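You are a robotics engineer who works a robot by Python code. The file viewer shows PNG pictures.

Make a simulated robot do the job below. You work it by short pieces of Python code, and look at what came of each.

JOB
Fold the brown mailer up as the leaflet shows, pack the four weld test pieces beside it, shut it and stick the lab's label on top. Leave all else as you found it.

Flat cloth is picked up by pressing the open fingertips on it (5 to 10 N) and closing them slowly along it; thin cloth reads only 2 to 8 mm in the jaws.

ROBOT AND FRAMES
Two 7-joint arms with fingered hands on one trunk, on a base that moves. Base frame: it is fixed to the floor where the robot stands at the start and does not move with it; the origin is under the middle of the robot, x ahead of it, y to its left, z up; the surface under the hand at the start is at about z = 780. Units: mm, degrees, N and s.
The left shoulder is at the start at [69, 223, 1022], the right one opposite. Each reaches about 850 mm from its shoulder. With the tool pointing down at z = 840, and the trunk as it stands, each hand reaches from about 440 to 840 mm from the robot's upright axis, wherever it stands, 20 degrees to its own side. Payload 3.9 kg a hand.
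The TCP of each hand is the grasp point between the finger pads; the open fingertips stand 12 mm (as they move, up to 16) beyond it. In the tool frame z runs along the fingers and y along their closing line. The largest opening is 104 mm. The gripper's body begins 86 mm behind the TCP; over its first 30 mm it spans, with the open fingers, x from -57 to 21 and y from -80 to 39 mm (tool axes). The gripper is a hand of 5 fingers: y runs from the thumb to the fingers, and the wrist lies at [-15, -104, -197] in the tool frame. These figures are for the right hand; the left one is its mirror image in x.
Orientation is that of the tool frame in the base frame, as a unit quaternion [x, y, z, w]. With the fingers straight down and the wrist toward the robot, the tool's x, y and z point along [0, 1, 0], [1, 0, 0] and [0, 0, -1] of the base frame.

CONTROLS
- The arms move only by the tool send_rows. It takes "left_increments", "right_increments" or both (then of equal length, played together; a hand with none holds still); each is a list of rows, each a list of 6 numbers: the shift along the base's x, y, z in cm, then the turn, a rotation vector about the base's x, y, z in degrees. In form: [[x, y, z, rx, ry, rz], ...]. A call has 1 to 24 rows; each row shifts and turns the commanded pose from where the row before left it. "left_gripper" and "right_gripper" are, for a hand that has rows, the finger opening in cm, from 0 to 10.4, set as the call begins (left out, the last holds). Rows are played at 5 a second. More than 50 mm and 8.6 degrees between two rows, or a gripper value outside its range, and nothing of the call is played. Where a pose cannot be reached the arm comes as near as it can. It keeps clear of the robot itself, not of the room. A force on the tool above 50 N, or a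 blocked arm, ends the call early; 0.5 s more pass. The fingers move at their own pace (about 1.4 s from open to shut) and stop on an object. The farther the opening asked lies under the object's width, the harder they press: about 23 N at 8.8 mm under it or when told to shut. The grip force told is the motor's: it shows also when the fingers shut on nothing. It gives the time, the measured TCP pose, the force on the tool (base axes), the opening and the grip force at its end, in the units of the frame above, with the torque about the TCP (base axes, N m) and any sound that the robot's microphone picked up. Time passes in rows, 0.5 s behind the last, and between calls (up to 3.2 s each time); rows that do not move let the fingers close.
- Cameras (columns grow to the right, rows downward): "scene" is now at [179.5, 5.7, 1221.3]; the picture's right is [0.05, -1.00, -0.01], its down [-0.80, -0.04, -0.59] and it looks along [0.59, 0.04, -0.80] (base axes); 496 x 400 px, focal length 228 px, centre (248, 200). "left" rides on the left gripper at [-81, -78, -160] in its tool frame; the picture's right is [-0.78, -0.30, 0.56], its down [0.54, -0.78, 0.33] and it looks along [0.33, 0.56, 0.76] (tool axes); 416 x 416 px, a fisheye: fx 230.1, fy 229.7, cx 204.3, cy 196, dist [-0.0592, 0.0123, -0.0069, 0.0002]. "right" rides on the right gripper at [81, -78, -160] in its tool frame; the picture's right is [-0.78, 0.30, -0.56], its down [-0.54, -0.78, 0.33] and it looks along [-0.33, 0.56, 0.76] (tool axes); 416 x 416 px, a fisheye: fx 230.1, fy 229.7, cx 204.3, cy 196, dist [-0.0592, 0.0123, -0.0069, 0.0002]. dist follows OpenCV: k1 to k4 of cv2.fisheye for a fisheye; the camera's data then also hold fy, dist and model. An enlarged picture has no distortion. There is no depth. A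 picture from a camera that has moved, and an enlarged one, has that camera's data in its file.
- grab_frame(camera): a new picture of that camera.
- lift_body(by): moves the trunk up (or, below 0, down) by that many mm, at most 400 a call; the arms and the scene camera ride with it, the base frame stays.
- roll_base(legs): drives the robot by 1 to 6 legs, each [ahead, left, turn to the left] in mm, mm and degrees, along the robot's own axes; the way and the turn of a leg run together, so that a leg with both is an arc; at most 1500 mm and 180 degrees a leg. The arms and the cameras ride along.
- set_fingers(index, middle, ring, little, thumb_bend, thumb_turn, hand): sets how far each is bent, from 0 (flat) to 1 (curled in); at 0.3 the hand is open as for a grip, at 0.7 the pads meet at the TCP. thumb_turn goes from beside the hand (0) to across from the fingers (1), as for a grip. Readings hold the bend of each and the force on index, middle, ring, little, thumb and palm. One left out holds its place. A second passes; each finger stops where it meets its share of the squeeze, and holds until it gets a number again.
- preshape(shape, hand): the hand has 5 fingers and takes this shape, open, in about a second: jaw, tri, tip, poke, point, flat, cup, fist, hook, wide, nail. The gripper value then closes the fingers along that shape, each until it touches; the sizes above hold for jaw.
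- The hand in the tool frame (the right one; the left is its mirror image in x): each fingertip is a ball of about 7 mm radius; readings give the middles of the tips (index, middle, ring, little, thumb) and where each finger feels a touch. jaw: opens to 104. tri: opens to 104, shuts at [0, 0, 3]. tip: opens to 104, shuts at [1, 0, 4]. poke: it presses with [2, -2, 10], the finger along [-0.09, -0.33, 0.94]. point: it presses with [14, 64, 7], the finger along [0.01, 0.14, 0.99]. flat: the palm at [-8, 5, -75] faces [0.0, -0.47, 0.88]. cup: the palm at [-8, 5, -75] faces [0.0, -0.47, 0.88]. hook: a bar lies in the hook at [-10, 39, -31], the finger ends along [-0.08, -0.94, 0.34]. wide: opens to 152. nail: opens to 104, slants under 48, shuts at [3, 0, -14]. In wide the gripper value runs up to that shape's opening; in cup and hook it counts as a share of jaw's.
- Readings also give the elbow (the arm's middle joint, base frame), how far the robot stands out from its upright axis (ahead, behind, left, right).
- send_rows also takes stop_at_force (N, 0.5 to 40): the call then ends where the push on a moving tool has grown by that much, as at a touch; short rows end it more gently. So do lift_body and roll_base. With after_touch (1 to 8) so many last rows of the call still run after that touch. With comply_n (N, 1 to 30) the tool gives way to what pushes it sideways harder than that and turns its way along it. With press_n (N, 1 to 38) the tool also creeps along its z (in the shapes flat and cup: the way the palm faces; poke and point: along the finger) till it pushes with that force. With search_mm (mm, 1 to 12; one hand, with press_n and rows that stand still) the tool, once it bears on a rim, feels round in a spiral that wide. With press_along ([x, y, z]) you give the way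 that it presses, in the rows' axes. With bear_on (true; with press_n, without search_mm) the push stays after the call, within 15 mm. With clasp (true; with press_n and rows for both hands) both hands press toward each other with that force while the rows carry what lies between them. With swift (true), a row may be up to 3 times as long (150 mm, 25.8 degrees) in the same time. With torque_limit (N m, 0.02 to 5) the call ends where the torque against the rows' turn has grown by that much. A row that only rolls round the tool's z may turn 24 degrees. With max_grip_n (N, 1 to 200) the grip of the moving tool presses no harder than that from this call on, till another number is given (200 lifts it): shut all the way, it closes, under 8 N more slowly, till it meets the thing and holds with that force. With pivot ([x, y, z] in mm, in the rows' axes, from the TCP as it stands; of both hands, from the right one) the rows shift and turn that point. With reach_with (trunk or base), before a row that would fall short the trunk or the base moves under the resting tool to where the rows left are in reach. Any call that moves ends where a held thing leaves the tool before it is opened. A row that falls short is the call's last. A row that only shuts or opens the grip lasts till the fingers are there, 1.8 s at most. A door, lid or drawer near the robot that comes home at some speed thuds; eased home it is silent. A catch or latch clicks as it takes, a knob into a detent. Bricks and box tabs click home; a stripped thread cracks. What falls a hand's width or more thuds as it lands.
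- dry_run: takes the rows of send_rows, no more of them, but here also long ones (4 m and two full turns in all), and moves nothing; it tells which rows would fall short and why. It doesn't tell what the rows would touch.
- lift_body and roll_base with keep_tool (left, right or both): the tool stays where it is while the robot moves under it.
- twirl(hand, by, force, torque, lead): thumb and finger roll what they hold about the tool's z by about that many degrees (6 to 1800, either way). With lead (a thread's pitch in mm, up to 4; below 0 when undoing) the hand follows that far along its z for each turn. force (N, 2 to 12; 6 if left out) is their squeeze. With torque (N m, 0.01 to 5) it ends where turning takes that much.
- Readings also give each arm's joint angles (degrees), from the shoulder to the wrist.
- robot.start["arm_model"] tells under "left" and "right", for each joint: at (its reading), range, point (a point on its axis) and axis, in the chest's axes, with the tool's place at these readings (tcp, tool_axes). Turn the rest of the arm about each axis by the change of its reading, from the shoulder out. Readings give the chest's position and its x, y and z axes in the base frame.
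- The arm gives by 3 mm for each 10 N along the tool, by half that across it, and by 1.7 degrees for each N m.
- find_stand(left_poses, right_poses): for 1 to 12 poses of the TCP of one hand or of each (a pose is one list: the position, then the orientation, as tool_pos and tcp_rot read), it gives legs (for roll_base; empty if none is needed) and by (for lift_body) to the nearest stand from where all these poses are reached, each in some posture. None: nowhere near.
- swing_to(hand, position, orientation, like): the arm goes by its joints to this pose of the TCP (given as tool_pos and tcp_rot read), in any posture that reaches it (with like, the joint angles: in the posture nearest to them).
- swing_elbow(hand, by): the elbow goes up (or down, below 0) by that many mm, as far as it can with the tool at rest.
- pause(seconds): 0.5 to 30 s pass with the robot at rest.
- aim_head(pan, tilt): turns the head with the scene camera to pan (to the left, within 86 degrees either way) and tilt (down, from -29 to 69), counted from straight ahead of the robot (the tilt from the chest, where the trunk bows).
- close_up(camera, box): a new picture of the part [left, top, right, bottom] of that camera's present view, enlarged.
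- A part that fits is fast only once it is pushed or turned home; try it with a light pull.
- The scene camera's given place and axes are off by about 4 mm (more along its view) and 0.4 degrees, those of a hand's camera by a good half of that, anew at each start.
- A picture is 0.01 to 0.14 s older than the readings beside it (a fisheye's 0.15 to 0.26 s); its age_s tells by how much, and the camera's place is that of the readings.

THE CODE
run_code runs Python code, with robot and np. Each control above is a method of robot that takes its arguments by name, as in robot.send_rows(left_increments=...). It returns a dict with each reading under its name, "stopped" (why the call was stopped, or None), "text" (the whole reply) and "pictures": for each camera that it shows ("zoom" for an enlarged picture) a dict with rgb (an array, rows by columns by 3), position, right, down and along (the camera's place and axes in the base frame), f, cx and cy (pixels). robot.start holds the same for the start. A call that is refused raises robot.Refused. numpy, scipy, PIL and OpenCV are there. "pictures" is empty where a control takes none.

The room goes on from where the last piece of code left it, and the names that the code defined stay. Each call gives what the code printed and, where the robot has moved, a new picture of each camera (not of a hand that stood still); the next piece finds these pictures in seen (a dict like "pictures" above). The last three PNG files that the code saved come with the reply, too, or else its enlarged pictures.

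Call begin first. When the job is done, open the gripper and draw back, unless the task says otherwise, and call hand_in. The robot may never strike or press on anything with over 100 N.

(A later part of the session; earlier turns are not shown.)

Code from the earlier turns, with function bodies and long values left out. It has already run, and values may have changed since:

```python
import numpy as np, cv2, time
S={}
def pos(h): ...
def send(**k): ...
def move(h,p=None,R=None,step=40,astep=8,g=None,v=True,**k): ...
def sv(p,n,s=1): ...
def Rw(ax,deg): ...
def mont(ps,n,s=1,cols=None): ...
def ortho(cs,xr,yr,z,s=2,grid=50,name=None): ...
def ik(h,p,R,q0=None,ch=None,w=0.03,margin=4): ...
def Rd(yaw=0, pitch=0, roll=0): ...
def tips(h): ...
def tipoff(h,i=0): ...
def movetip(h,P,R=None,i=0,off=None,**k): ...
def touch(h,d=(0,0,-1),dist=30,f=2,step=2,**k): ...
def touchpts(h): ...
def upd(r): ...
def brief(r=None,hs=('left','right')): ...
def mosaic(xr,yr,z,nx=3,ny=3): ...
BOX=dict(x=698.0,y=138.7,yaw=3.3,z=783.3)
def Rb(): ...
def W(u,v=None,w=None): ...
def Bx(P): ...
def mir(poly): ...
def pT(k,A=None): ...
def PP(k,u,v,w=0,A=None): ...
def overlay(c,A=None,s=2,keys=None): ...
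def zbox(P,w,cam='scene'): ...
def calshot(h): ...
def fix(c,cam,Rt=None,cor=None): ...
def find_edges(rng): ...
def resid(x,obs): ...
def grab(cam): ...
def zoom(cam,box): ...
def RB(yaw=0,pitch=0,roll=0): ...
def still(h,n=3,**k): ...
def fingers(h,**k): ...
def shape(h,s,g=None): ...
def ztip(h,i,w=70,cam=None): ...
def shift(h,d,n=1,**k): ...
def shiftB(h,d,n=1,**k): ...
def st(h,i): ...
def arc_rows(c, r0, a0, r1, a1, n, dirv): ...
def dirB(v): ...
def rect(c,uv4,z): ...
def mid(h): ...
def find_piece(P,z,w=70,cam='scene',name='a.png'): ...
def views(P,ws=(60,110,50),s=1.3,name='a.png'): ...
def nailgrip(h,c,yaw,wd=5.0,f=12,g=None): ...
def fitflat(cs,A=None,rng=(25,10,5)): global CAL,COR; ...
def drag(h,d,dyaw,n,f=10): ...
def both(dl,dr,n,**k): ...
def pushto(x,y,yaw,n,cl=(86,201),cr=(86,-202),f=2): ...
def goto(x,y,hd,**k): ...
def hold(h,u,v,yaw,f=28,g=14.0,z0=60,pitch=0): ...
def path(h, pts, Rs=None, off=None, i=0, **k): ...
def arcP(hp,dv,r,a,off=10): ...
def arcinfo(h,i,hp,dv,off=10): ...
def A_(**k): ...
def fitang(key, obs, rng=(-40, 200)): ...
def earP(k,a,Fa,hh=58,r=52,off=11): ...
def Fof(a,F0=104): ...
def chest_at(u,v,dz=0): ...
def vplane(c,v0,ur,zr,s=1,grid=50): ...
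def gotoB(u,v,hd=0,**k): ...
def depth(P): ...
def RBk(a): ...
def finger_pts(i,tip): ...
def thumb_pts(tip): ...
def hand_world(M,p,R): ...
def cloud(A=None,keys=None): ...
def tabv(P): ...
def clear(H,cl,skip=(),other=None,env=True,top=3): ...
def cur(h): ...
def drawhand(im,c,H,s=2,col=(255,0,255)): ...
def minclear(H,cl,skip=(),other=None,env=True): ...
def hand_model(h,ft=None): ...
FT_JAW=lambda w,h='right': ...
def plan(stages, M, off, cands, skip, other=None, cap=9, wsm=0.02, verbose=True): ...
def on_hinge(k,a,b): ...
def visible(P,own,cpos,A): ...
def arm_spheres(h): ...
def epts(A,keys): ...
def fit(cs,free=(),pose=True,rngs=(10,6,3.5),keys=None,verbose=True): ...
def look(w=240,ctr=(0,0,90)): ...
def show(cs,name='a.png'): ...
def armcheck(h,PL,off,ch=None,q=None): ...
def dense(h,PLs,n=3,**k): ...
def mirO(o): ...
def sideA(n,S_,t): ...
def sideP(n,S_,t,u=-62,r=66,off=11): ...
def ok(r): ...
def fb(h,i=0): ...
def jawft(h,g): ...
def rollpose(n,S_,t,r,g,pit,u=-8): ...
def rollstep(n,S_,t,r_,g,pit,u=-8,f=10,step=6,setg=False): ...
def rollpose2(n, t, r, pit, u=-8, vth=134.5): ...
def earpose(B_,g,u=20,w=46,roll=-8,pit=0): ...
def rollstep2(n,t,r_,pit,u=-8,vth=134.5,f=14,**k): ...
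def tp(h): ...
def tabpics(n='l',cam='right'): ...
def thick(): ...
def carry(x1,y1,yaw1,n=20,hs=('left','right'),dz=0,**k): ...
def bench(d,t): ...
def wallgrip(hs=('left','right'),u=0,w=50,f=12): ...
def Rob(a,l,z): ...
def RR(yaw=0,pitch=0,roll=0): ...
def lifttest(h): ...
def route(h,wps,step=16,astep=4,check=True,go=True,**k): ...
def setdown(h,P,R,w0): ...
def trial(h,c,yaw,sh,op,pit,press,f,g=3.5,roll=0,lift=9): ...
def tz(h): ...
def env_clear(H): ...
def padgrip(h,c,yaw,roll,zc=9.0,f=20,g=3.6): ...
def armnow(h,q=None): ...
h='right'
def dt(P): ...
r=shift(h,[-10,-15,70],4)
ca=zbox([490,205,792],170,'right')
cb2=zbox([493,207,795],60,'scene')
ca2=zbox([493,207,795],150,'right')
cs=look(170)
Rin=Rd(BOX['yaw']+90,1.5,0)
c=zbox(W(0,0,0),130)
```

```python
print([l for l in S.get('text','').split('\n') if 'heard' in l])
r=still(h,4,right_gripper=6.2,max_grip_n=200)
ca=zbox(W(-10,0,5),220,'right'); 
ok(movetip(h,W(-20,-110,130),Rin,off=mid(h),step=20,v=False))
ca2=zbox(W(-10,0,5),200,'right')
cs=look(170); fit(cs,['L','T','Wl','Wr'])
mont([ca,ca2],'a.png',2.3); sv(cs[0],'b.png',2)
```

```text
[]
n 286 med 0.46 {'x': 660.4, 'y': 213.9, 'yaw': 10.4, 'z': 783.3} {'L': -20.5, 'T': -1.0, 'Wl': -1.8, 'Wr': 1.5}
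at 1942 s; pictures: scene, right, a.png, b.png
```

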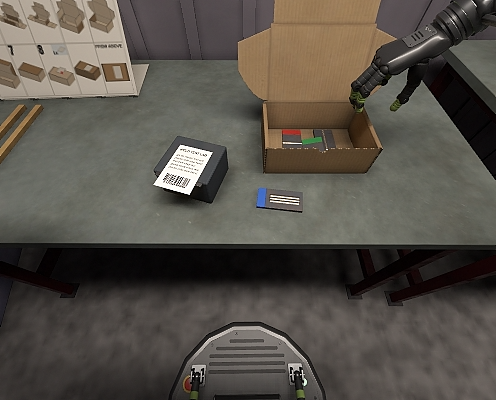

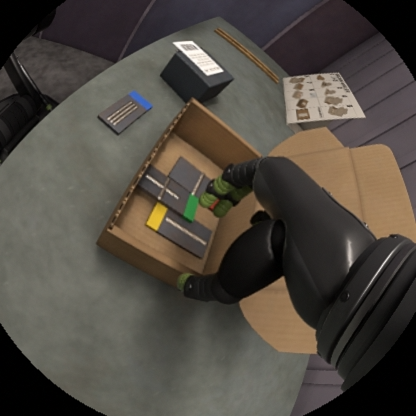

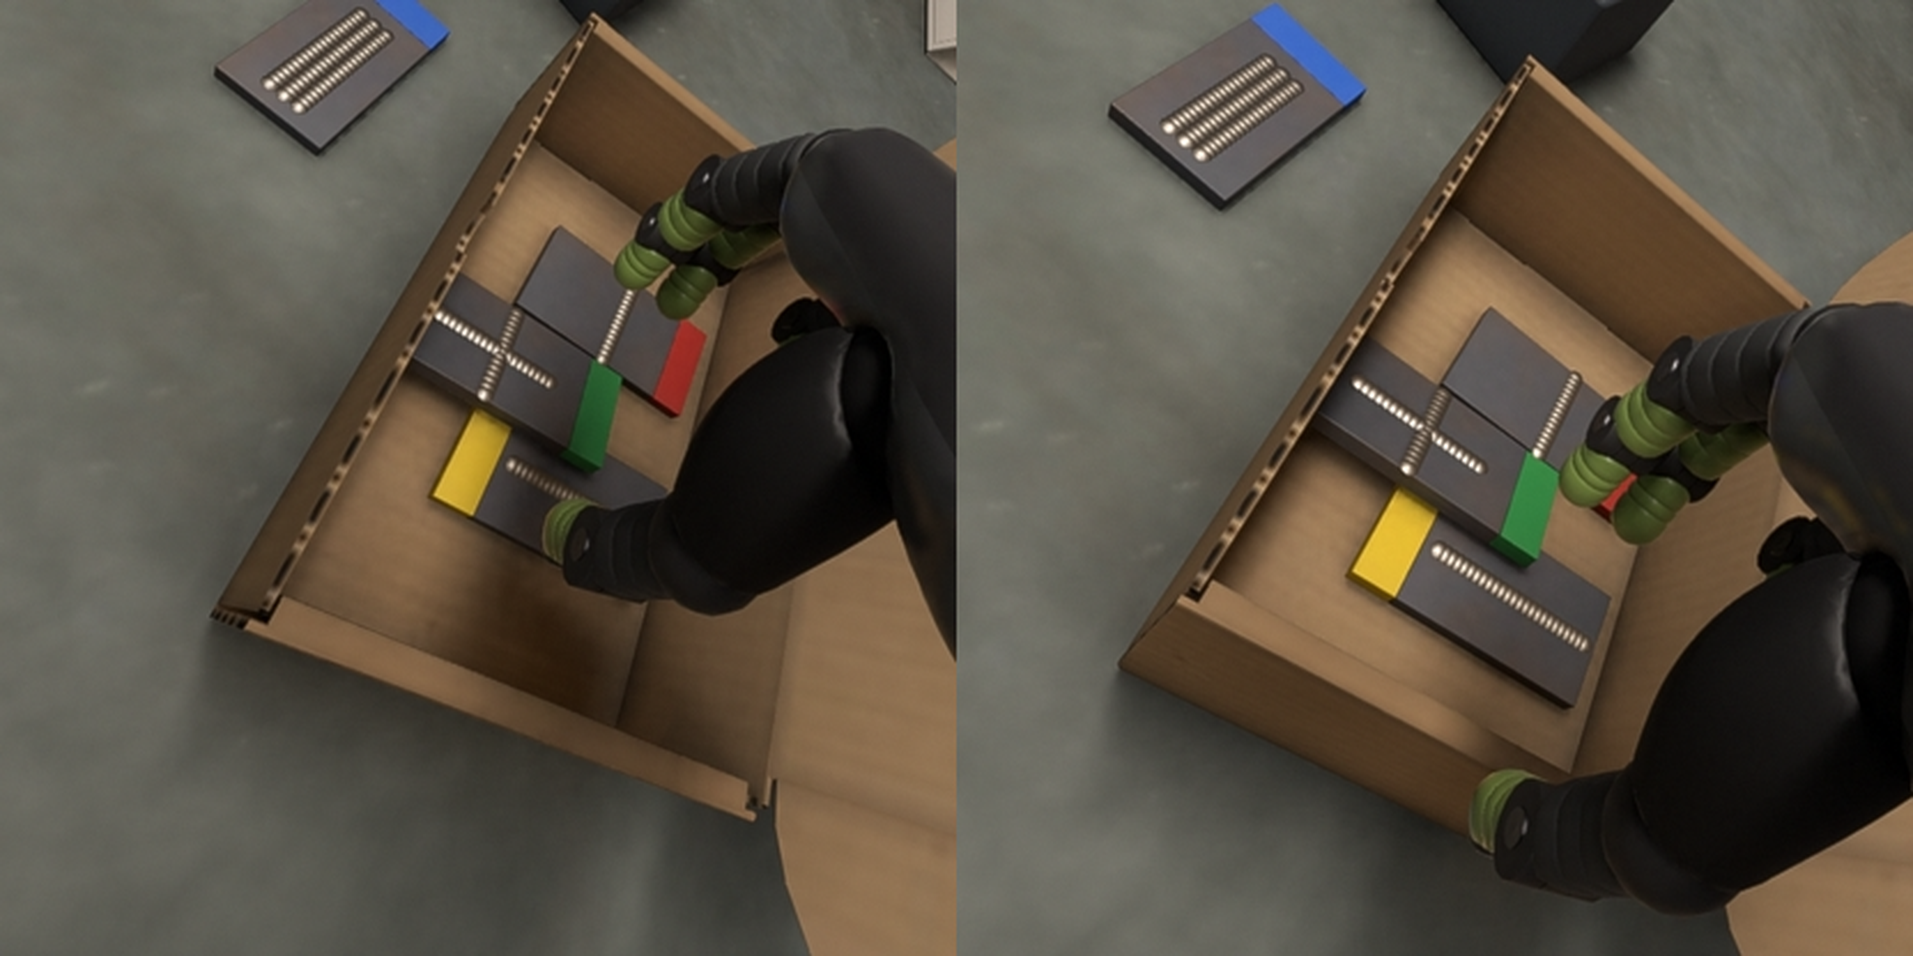

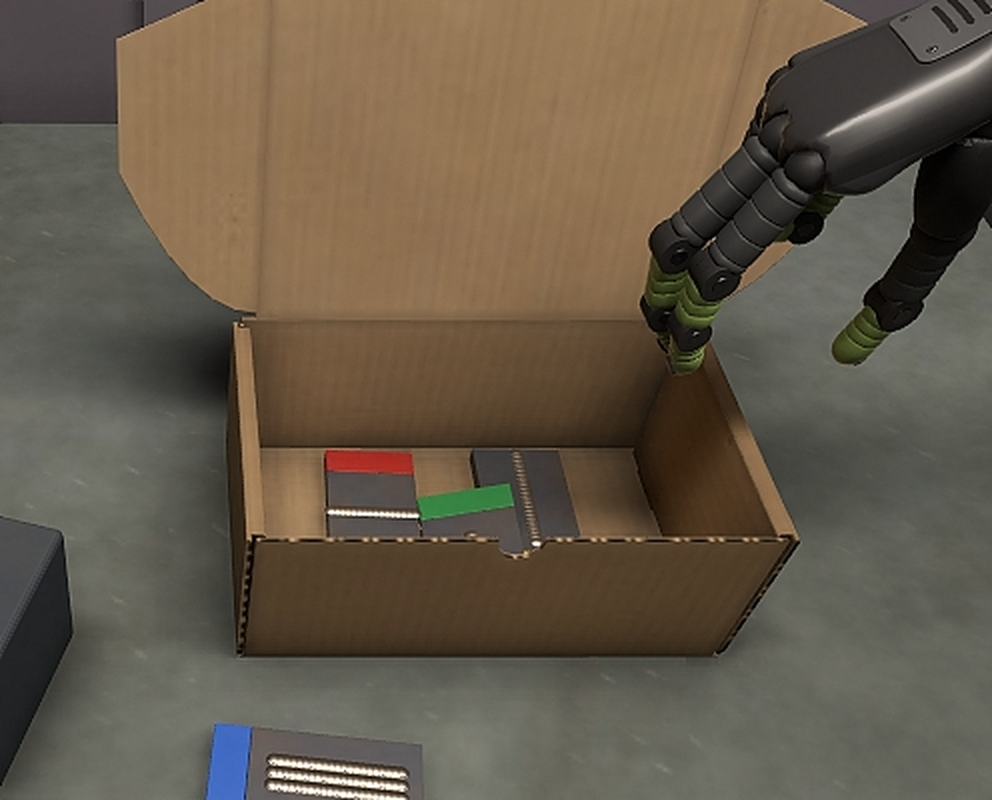

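```python
ok(movetip(h,W(-110,-60,150),Rd(BOX['yaw']+60),off=mid(h),step=20,v=False))
p=bench(-290,480); goto(p[0],p[1],9.9); upd(robot.aim_head(pan=-3,tilt=42))
shape(h,'point'); print(np.round(S[h+'_fingertips']))
cs=look(170); fit(cs,['L','T','Wl','Wr'])
M=hand_model(h); cl=cloud(); off=tipoff(h,0); res=[]
for yaw in range(20,121,10):
  for pit in (0,8,16,24):
    for roll in (-15,0,15):
        R=RB(yaw,pit,roll); m=min(minclear(hand_world(M,W(u,-3,19)-R.apply(off),R),cl,('i3-base',),None) for u in (0,22,44))
        res.append((round(m,1),yaw,pit,roll))
for pit in (0,8,16,24): print(sorted([r_ for r_ in res if r_[2]==pit],reverse=True)[:5])
```

```text
base [111.3, 171.1, 10.3]
[[ 14.  66.  -2.]
 [-10.  -7. -55.]
 [-26. -11. -57.]
 [-38. -10. -61.]
 [ 19.  33. -26.]]
n 307 med 0.43 {'x': 659.8, 'y': 214.4, 'yaw': 10.1, 'z': 783.3} {'L': -20.0, 'T': -4.1, 'Wl': -2.6, 'Wr': -0.7}
[(np.float64(12.0), 60, 0, -15), (np.float64(11.0), 50, 0, 0), (np.float64(7.2), 40, 0, 0), (np.float64(6.1), 30, 0, 15), (np.float64(4.8), 40, 0, 15)]
[(np.float64(10.2), 60, 8, -15), (np.float64(7.1), 50, 8, 0), (np.float64(3.7), 70, 8, -15), (np.float64(3.0), 60, 8, 0), (np.float64(-1.7), 40, 8, 0)]
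[(np.float64(2.4), 60, 16, -15), (np.float64(-2.5), 50, 16, 0), (np.float64(-5.5), 70, 16, -15), (np.float64(-6.2), 60, 16, 0), (np.float64(-9.6), 50, 16, -15)]
[(np.float64(-14.8), 20, 24, -15), (np.float64(-14.9), 70, 24, 15), (np.float64(-14.9), 50, 24, -15), (np.float64(-15.0), 90, 24, 0), (np.float64(-15.0), 30, 24, -15)]
at 1948 s; pictures: scene, right, left, 2390_zoom.png
```

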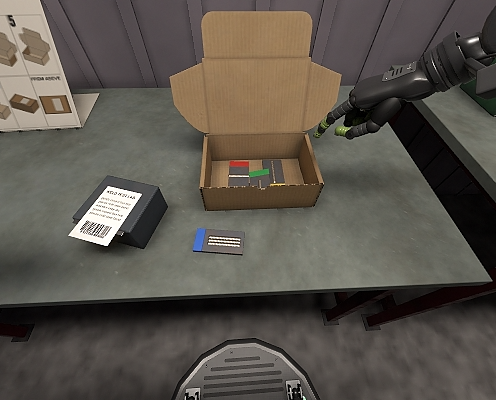

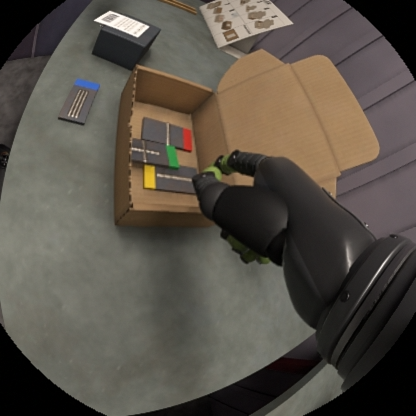

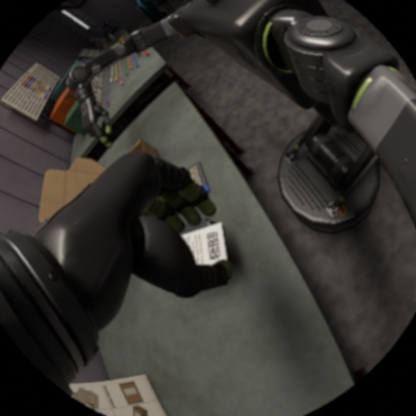

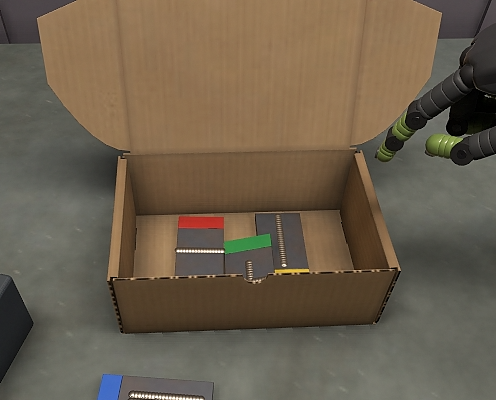

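```python
shape(h,'point'); print(np.round(S[h+'_fingertips']))
M=hand_model(h); off=tipoff(h,0); R=RB(60,8,-15)
for u,w in ((0,120),(0,60),(0,19),(22,19),(44,19)): print(clear(hand_world(M,W(u,-3,w)-R.apply(off),R),cl,('i3-base',)),ik(h,W(u,-3,w)-R.apply(off),R))
ok(movetip(h,W(-5,-3,125),R,v=False,step=20)); ok(movetip(h,W(-2,-3,45),R,v=False,step=12,stop_at_force=3))
ca=zbox(W(0,-5,15),170,'right'); cb=zbox(W(0,-5,15),90,'scene'); mont([ca,cb],'a.png',2)
o=ortho(ca,(BOX['x']-100,BOX['x']+100),(BOX['y']-100,BOX['y']+100),783.3+12,4,10,'b.png'); print(W(0,-3,0),tips(h)[0])
```

```text
[[ 14.  63.  -0.]
 [-10.  -8. -57.]
 [-26. -10. -62.]
 [-37. -10. -67.]
 [ 17.  31. -27.]]
[('i3-table', 115.8), ('i3-disp', 216.9), ('wrist-neigh', 322.1)] (array([ 93.9,  51.6, -68.9, 115.2,  76.8, -60.8,  -1. ]), 0.0)
[('t1-F', 23.8), ('i3-table', 55.8), ('i2-disp', 210.9)] (array([ 85.8,  52.3, -70.5, 116.2,  69.3, -55.4,  -0.8]), 0.0)
[('t1-F', 11.5), ('i3-base', 12.0), ('l2-Ir', 13.2)] (array([ 80.1,  52.2, -71.3, 115.6,  64.1, -51.7,  -1. ]), 0.0)
[('i3-base', 12.1), ('l2-Ir', 13.3), ('l3-Ir', 13.8)] (array([ 81.5,  50.1, -72. , 110.6,  66.5, -50.8,  -4.4]), 0.0)
[('i3-base', 12.0), ('l2-Ir', 13.2), ('l3-Ir', 13.7)] (array([ 82.9,  47.9, -72.8, 105.5,  69. , -49.9,  -7.9]), 0.0)
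[660.29633932 211.45306631 783.3       ] [658.17110257 211.63462902 827.13246099]
at 1955 s; pictures: scene, right, a.png, b.png
```

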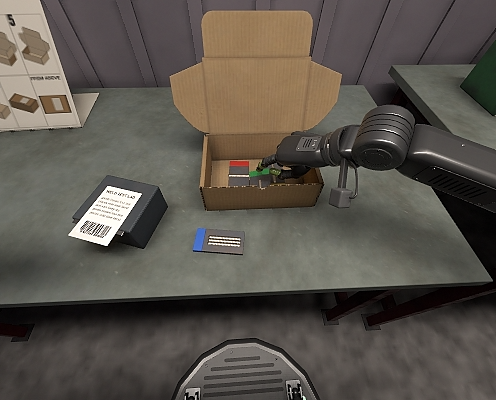

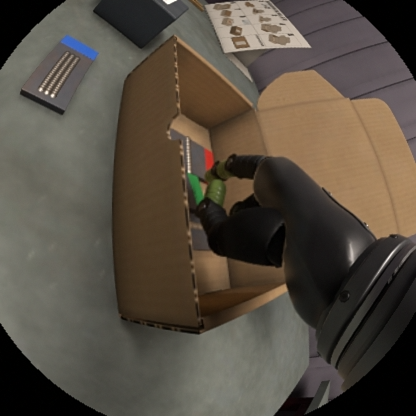

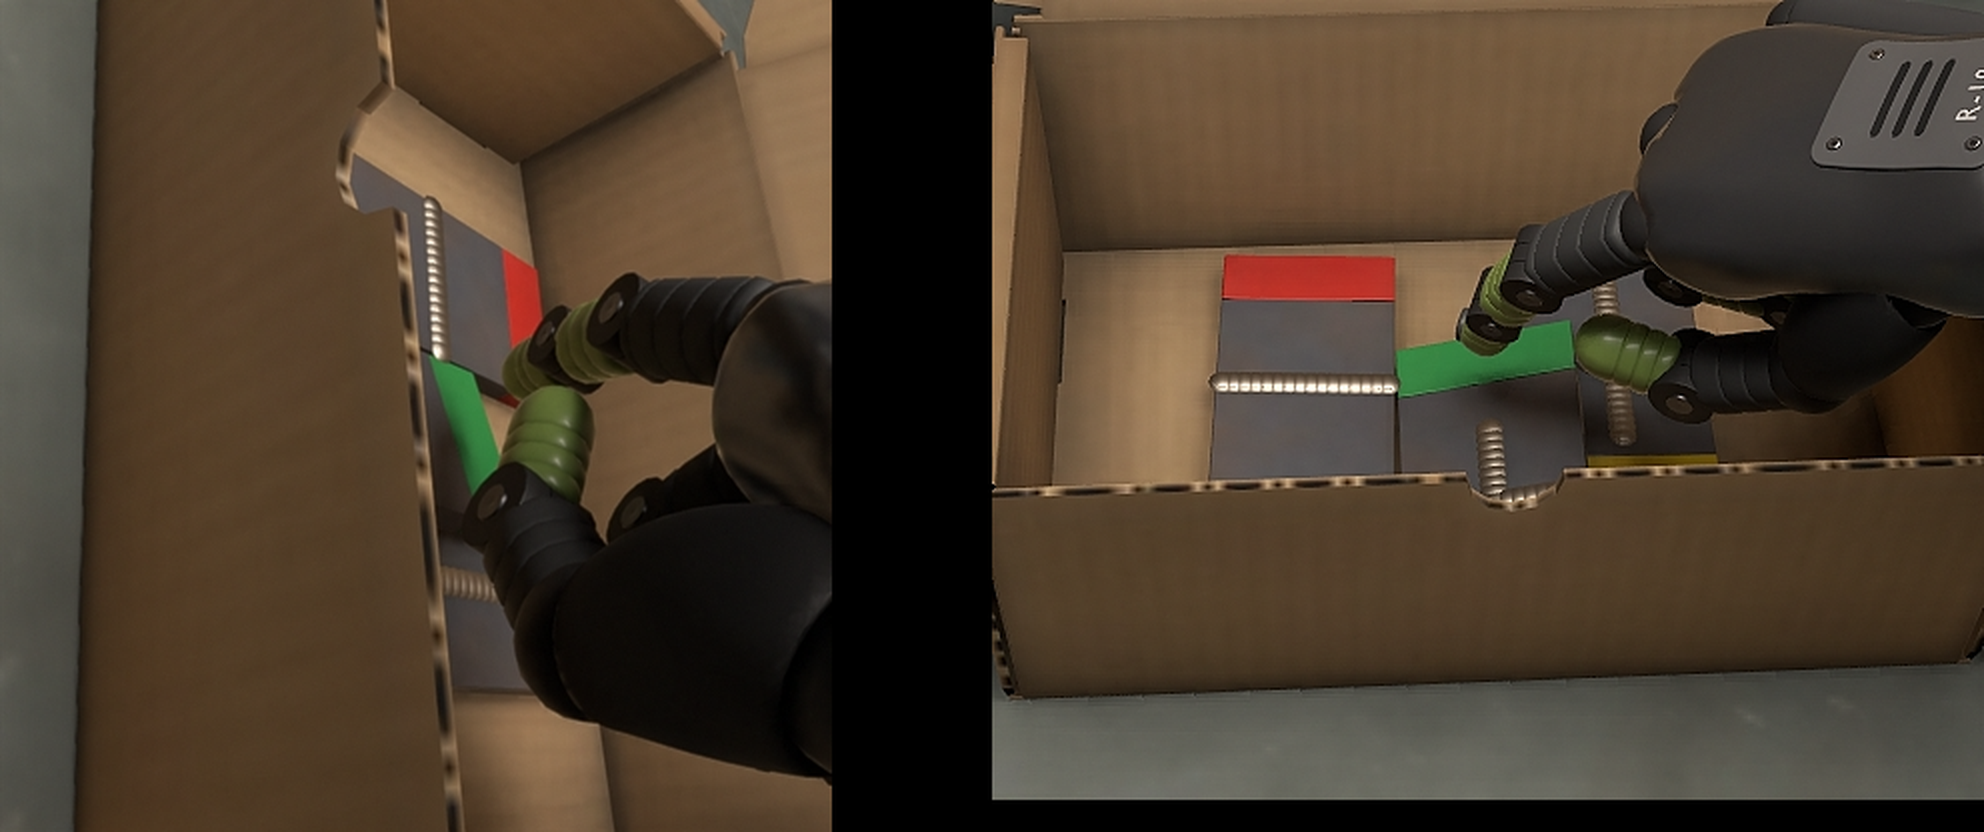

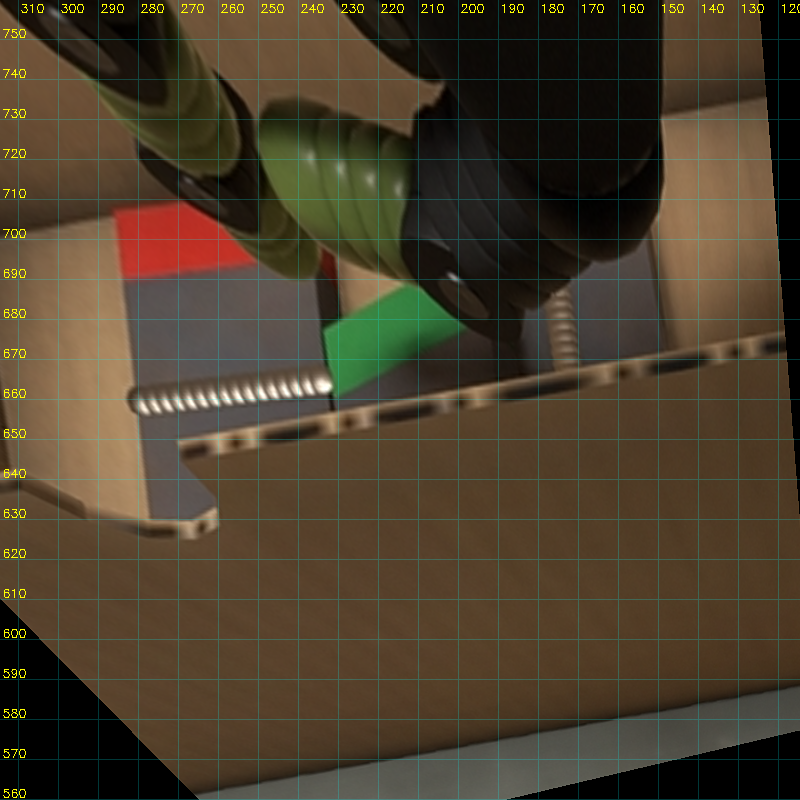

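```python
ok(movetip(h,W(0,-2,28),R,v=False,step=8,stop_at_force=3))
r=touch(h,dist=16,f=2.5,step=1); print(Bx(tips(h)[0]).round(1),tp(h))
r=still(h,6,press_n=8,press_along=[0,0,-1]); print(Bx(tips(h)[0]).round(1),tp(h),S[h+'_force'])
r=shift(h,Rb().apply([20,0,0]),8,press_n=8,press_along=[0,0,-1]); brief(r,()); fb(h); print(tp(h))
ca=zbox(W(0,-5,15),170,'right'); cb=zbox(W(0,-5,15),90,'scene'); mont([ca,cb],'a.png',2)
```

```text
[-0.7 -2.6 19.5] [[0.2, -3.9, 14.8], None, None, None, None]
[-0.3 -1.9 16.9] [[0.5, -3.0, 12.6], None, None, None, None] [-0.2, -0.9, 6.5]
tip [18.4  0.5 18.2] F [-3.2  2.3  7.5] ff [7.6, 0.0, 0.0, 0.0, 0.0, 0.1]
[[18.6, -1.8, 13.3], None, None, None, None]
at 1963 s; pictures: scene, right, a.png
```

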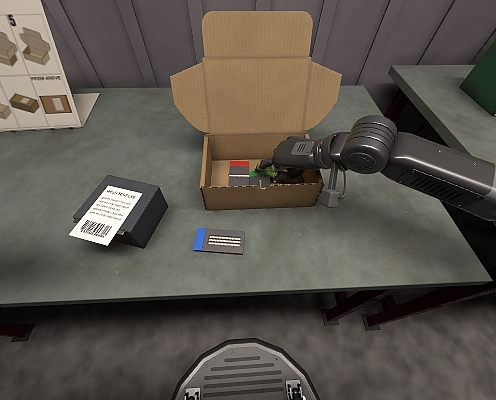

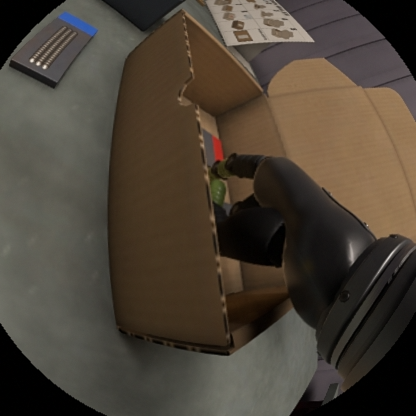

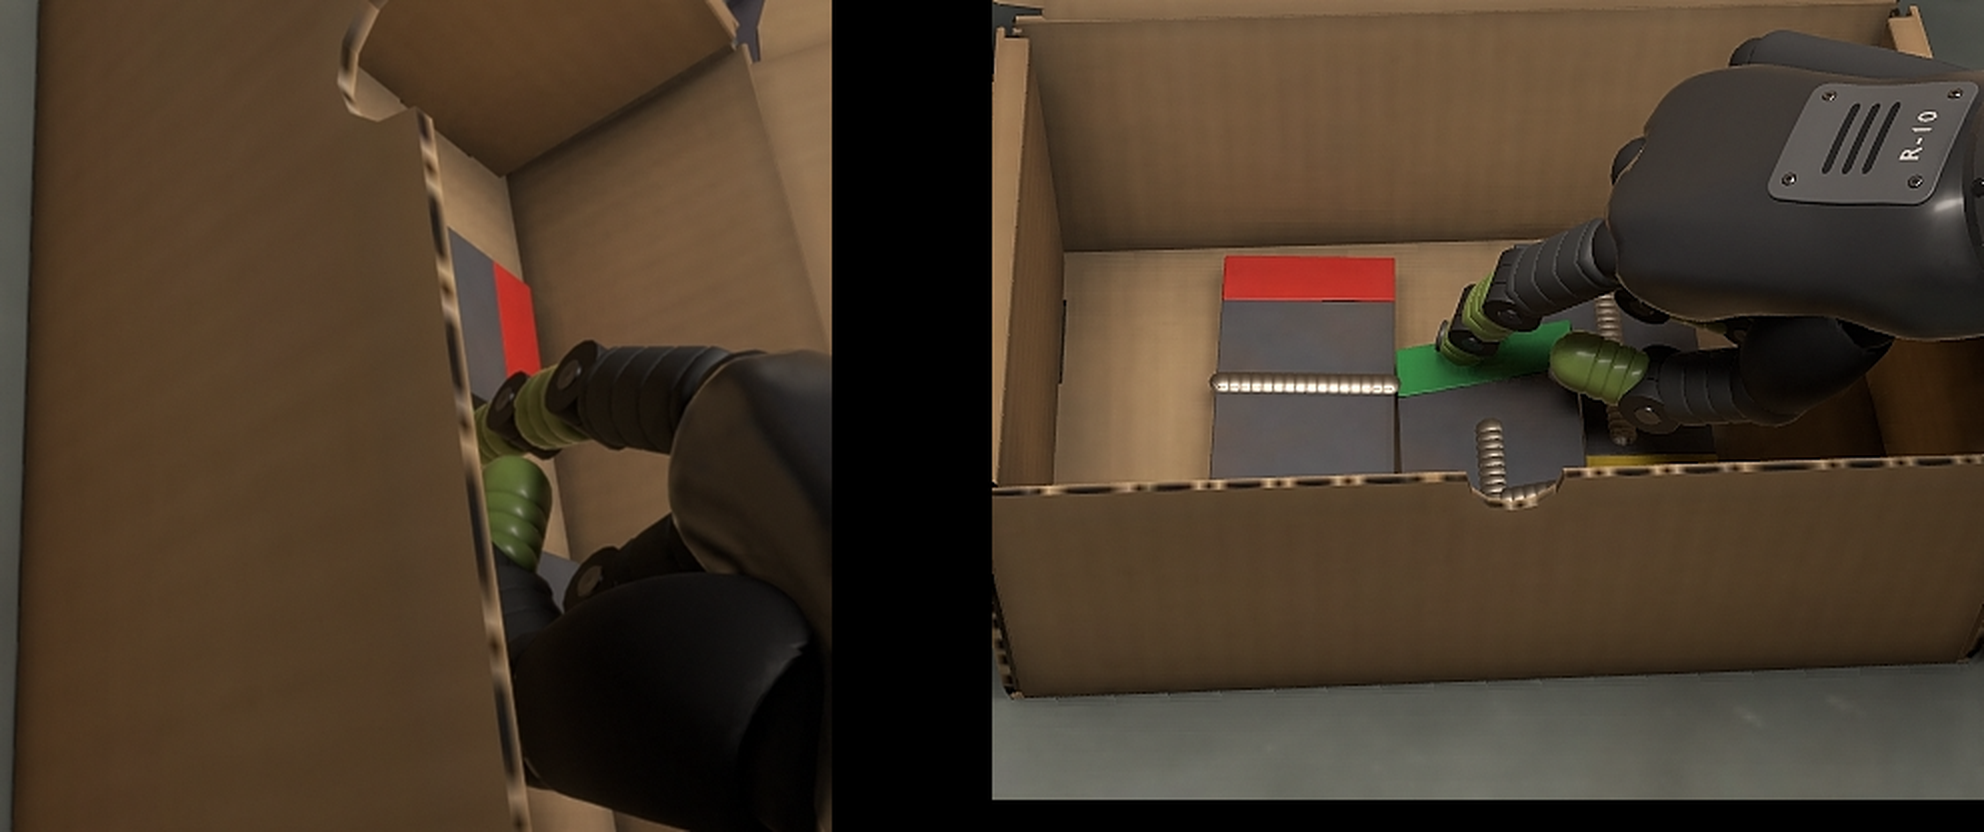

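```python
r=shift(h,[0,0,15],3); ok(movetip(h,W(0,-3,130),R,v=False,step=15)); ok(movetip(h,W(-130,-90,140),RB(70,0,0),v=False,step=20))
p=bench(-340,450); goto(p[0],p[1],9.9)
shape('right','flat'); shape('right','flat'); print(np.round(S['right_fingertips'],1)); print(S['right_finger bend'] if 'right_finger bend' in S else [k for k in S if 'right' in k])
ok(move('left',Rob(400,260,1000),RR(-45),v=False,step=25)); shape('left','nail',5.7)
cb=zbox([487,275,788.5],60,'scene'); ob=ortho(cb,(410,560),(202,352),788.5,5,10,'a.png')
c=grab('scene'); sv(c,'b.png',2)
```

```text
base [60.4, 130.0, 10.6]
[[ 12.2  96.4 -24.5]
 [-11.1 105.5 -20. ]
 [-33.4  97.3 -23.9]
 [-55.6  75.9 -35.1]
 [ 40.9  55.8 -46.6]]
['right_tool_pos', 'right_tcp_rot', 'right_force', 'right_mean force', 'right_ft_torque', 'right_finger_gap', 'right_gripper_force', 'right_shape', 'right_bend', 'right_finger forces', 'right_fingertips', 'right_joint angles', 'right_elbow', "right joints allow a turn about the tool's z of", 'right hand out of reach, approached as far as the arm can', 'stopped in row 17 (right hand)', 'stopped in row 14 (right hand)', 'stopped in row 18 (right hand)', 'stopped in row 10 (right hand)', 'stopped in row 12 (right hand)', 'stopped in row 11 (right hand)', 'stopped in row 8 (right hand)', 'right_still pressing with', 'stopped in row 3 (right hand)', 'stopped in row 13 (right hand)', 'stopped in row 9 (right hand)', 'stopped in row 2 (right hand)', 'stopped in row 1 (right hand)']
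at 1977 s; pictures: scene, right, left, a.png, b.png
```

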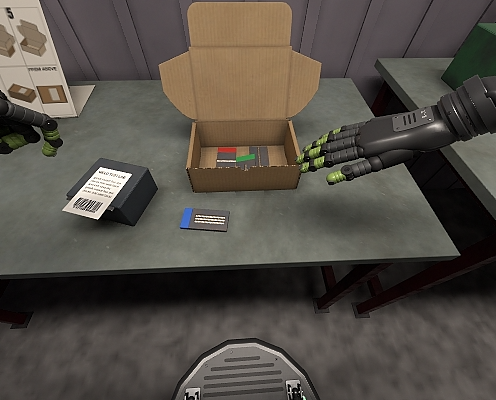

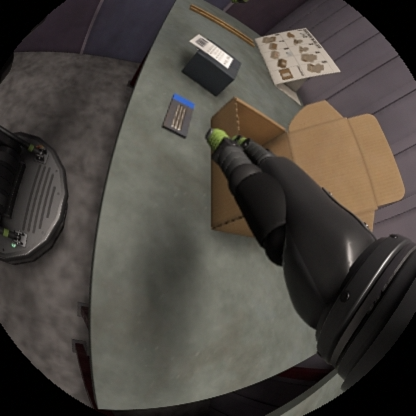

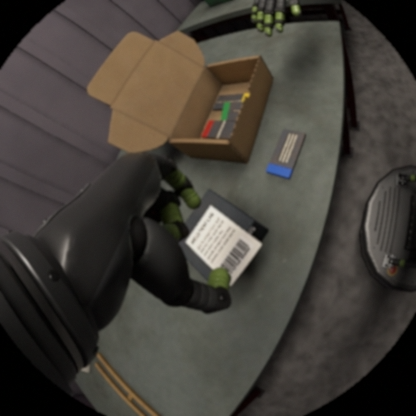

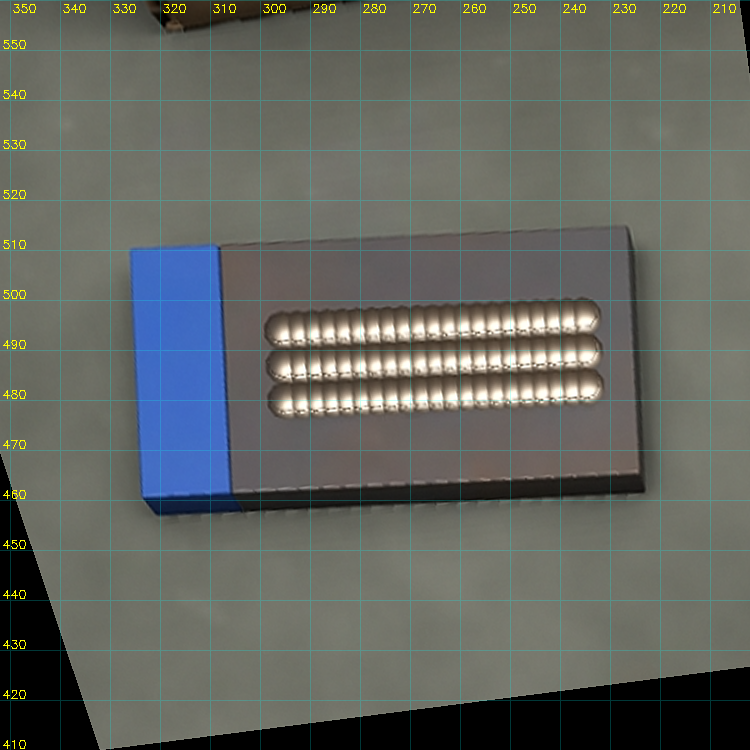

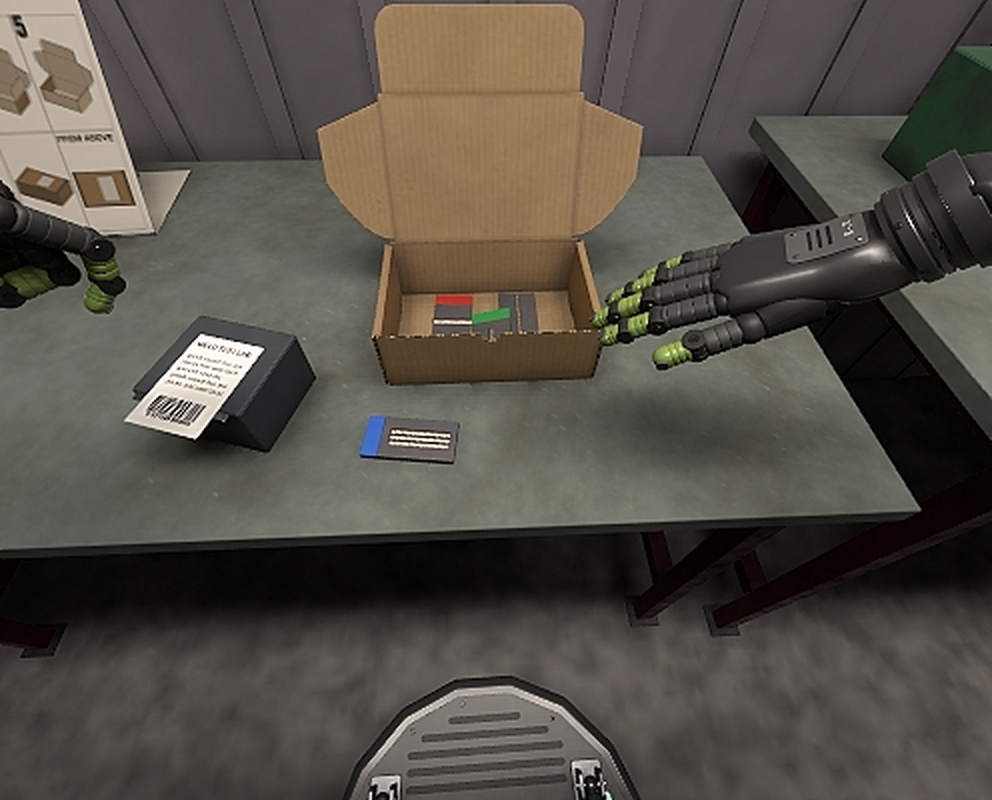

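```python
BC=np.array([487.7,274.7]); yb=2.6; ax=np.array([-np.sin(np.radians(yb)),np.cos(np.radians(yb))]); 
Rr=Rd(yb+90,15,0); offr=np.array([0.5,105.5,-20.]); Mr=hand_model('right'); Ml=hand_model('left'); cl=cloud()
def Pr(s,z): return np.r_[BC+ax*s,z]
for s,z in ((-110,860),(-80,790),(-28,789)):
    Hr=hand_world(Mr,Pr(s,z)-Rr.apply(offr),Rr); q,e=ik('right',Pr(s,z)-Rr.apply(offr),Rr); armnow('right',q)
    print(e,clear(Hr,cl,top=4), sorted([(round(x[2]-x[3]-780.5,1),int(x[4]) if not isinstance(x[4],str) else x[4]) for x in Hr])[:3])
    for roll,zz,ss in ((0,788,-25),(-13,812,-21),(-10.7,791,0)):
        Rl=Rd(yb,0,roll); Hl=hand_world(Ml,Pr(ss,zz)-Rl.apply(mid('left')),Rl); print('   ',clear(Hl,cl,other=Hr,top=5),ik('left',Pr(ss,zz)-Rl.apply(mid('left')),Rl))
```

```text
right [ 74.  66. -66. 120. 111. -51. -41.] [ 359. -339.  957.] {'table': 143, 'neigh': 43, 'disp': 460}
0.0 [('m3-table', 72.5), ('wrist-neigh', 180.8), ('m3-disp', 239.9)] [(np.float64(72.5), 13), (np.float64(74.1), 23), (np.float64(74.5), 3)]
    [('t3-table', -0.8), ('i1-F', 15.9), ('i2-F', 16.9), ('palm-o_m3', 58.4), ('palm-disp', 105.4)] (array([ 78.9,  28.9, -75.7, 127.8,  37.8, -99.3,  78.8]), 0.0)
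    [('i1-F', 14.6), ('i2-F', 15.6), ('t3-table', 23.2), ('i3-F', 24.8), ('palm-o_m3', 83.1)] (array([ 75. ,  36.4, -67. , 131.1,  42.9, -88.9,  79.3]), 0.0)
    [('t3-table', 2.2), ('i1-F', 11.9), ('i2-F', 12.9), ('i3-F', 21.9), ('palm-disp', 67.6)] (array([ 71.9,  39.5, -67.4, 131.2,  40.3, -87.3,  76.3]), 0.0)
right [ 68.  60. -70. 117. 102. -44. -42.] [ 372. -318.  923.] {'table': 81, 'neigh': 6, 'disp': 419}
0.0 [('m3-table', 2.5), ('wrist-neigh', 189.4), ('m3-disp', 210.4)] [(np.float64(2.5), 13), (np.float64(4.1), 23), (np.float64(4.5), 3)]
    [('t3-table', -0.8), ('i1-F', 15.9), ('i2-F', 16.9), ('i3-o_m3', 46.0), ('palm-disp', 105.4)] (array([ 78.9,  28.9, -75.7, 127.8,  37.8, -99.3,  78.8]), 0.0)
    [('i1-F', 14.6), ('i2-F', 15.6), ('t3-table', 23.2), ('i3-F', 24.8), ('i3-o_m3', 53.5)] (array([ 75. ,  36.4, -67. , 131.1,  42.9, -88.9,  79.3]), 0.0)
    [('t3-table', 2.2), ('i1-F', 11.9), ('i2-F', 12.9), ('i3-F', 21.9), ('palm-disp', 67.6)] (array([ 71.9,  39.5, -67.4, 131.2,  40.3, -87.3,  76.3]), 0.0)
right [ 70.  51. -72. 116.  93. -44. -31.] [ 402. -282.  907.] {'table': 80, 'neigh': -7, 'disp': 368}
0.0 [('m3-table', 1.5), ('l3-F', 22.9), ('m3-disp', 159.2), ('wrist-neigh', 240.5)] [(np.float64(1.5), 13), (np.float64(3.1), 23), (np.float64(3.5), 3)]
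    [('i3-o_r3', -1.9), ('t3-table', -0.8), ('i1-F', 15.9), ('i2-F', 16.9), ('palm-disp', 105.4)] (array([ 78.9,  28.9, -75.7, 127.8,  37.8, -99.3,  78.8]), 0.0)
    [('i3-o_r3', 11.3), ('i1-F', 14.6), ('i2-F', 15.6), ('t3-table', 23.2), ('i3-F', 24.8)] (array([ 75. ,  36.4, -67. , 131.1,  42.9, -88.9,  79.3]), 0.0)
    [('t3-table', 2.2), ('i1-F', 11.9), ('i2-F', 12.9), ('i3-F', 21.9), ('i3-o_r3', 22.8)] (array([ 71.9,  39.5, -67.4, 131.2,  40.3, -87.3,  76.3]), 0.0)
at 1977 s; pictures: none, as the robot has not moved
```

```python
Rr=Rd(yb+90,11,0)
ok(movetip('right',Pr(-110,880),Rr,off=offr,v=False,step=20)); armnow('right')
r=upd(robot.swing_elbow(hand='right',by=45)); brief(r,()); armnow('right')
ok(movetip('right',Pr(-82,800),Rr,off=offr,v=False,step=12,stop_at_force=3)); armnow('right')
r=touch('right',dist=20,f=2,step=1); print(tz('right')); shift('right',[0,0,2],2); print(tz('right'),S['right_force']); armnow('right')
h='left'
route(h,[([470,330,930],Rd(-20)),(Pr(-25,850),Rd(yb))],step=20); armnow('left')
ca=zbox(Pr(-40,788),220,'left'); cb=zbox(Pr(-40,788),260,'right'); mont([ca,cb],'a.png',2.3)
```

```text
right [ 80.  65. -64. 121. 109. -57. -34.] [ 368. -335.  969.] {'table': 166, 'neigh': 49, 'disp': 463}
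right [ 98.  67. -86. 121. 116. -50. -38.] [ 369. -339. 1011.] {'table': 187, 'neigh': 88, 'disp': 463}
right [ 90.  61. -93. 119. 106. -39. -38.] [ 392. -317.  983.] {'table': 108, 'neigh': 54, 'disp': 414}
i:7.8/- m:4.5/-1.1 r:7.5/- t:20.2/-
i:11.3/- m:5.4/0.1 r:11.0/- t:23.7/- [-0.2, 0.4, 3.8]
right [ 88.  61. -93. 118. 106. -38. -40.] [ 390. -318.  977.] {'table': 96, 'neigh': 48, 'disp': 416}
[470 330 930] [('t3-disp', 98.0), ('t3-disp', 100.5), ('t3-disp', 119.2)] [ 98.  51. -64. 130.  76. -84.  47.] 0.0
[489. 250. 850.] [('i2-F', 21.8), ('i1-F', 22.1), ('t3-table', 88.5)] [  92.   29.  -76.  128.   51. -100.   83.] 0.0
[0.1, 0.0, 0.0, 0.1, 0.0, 0.1] 56.8 [0.4, 0.3, 1.3]
left [ 95.  29. -79. 129.  52. -99.  85.] [354. 554. 986.] {'table': 150, 'neigh': 547, 'disp': 96}
at 1995 s; pictures: scene, right, left, a.png
```

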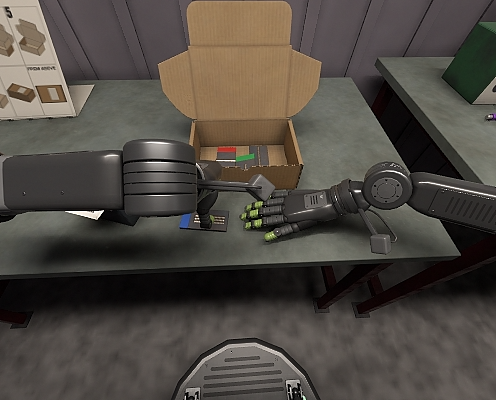

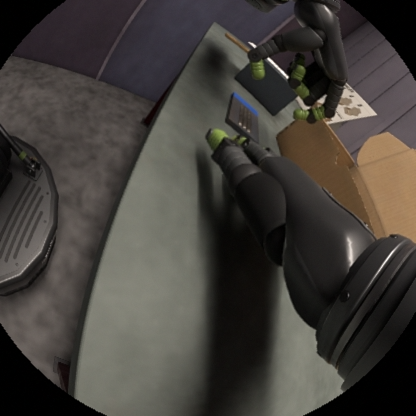

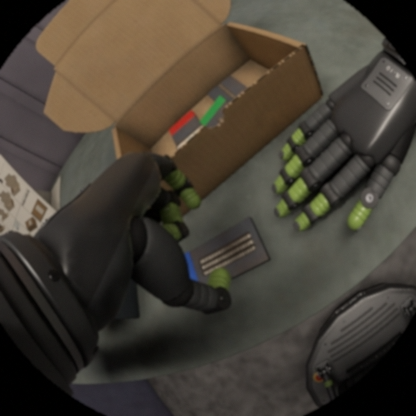

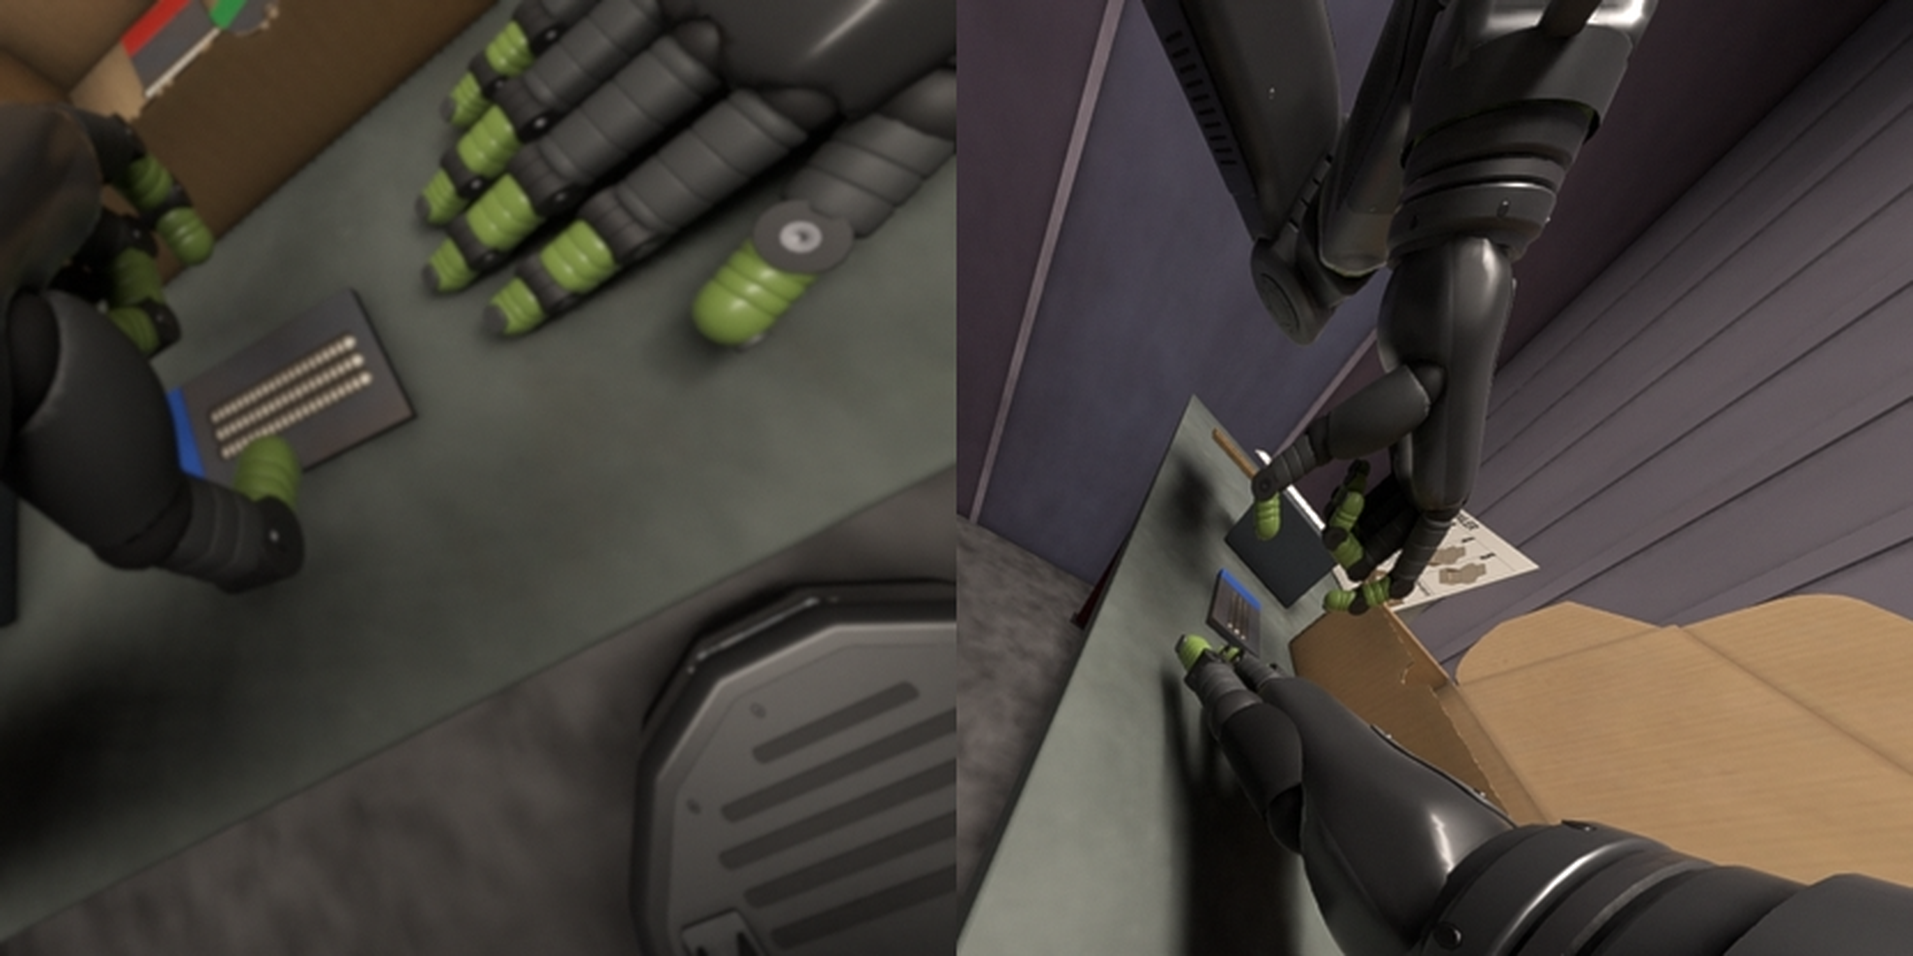

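```python
shift('right',[0,0,1.2],1); print(tz('right'),S['right_force'])
nailgrip(h,Pr(-25,0)[:2],yb,f=20,g=3.0)
r=shift(h,[0,0,9],4)
piv=Pr(50,780.5)-pos(h); rv=Rw([0,0,1],yb).apply([-1,0,0])*14/7
r=send(left_increments=[[0,0,0,*map(float,rv)]]*7,pivot=[float(x) for x in piv]); brief(r,()); upd(robot.pause(seconds=.5)); print(tz(h),S[h+'_mean force'],S[h+'_finger forces'])
ca=zbox(Pr(-40,795),170,'left'); cb=zbox(Pr(-40,795),100,'right'); cc=zbox(Pr(-40,795),50,'scene'); mont([ca,cb,cc],'a.png',1.33)
```

```text
i:9.7/- m:5.5/- r:9.4/- t:22.7/- [0.2, 0.7, 0.8]
left pos [488.8 249.3 775.3] tip [518.2 248.9 788.1] F [-0.3, 0.1, 5.8] gap 45.9 ff [18.0, 0.0, 0.1, 0.0, 19.4, 0.0] J [88, 31, -86, 128, 42, -93, 86] touch [array([514.2, 249.2, 787.3]), None, None, None, array([464. , 248.9, 786.8])]
[[518.2 248.9 788.1]
 [459.3 248.1 787.5]]
i:30.9/30.2 m:72.0/- r:74.0/- t:29.6/29.0 [0.04, 0.25, -2.32] [16.0, 0.1, 0.0, 0.0, 15.9, 0.0]
at 2008 s; pictures: scene, left, a.png
```

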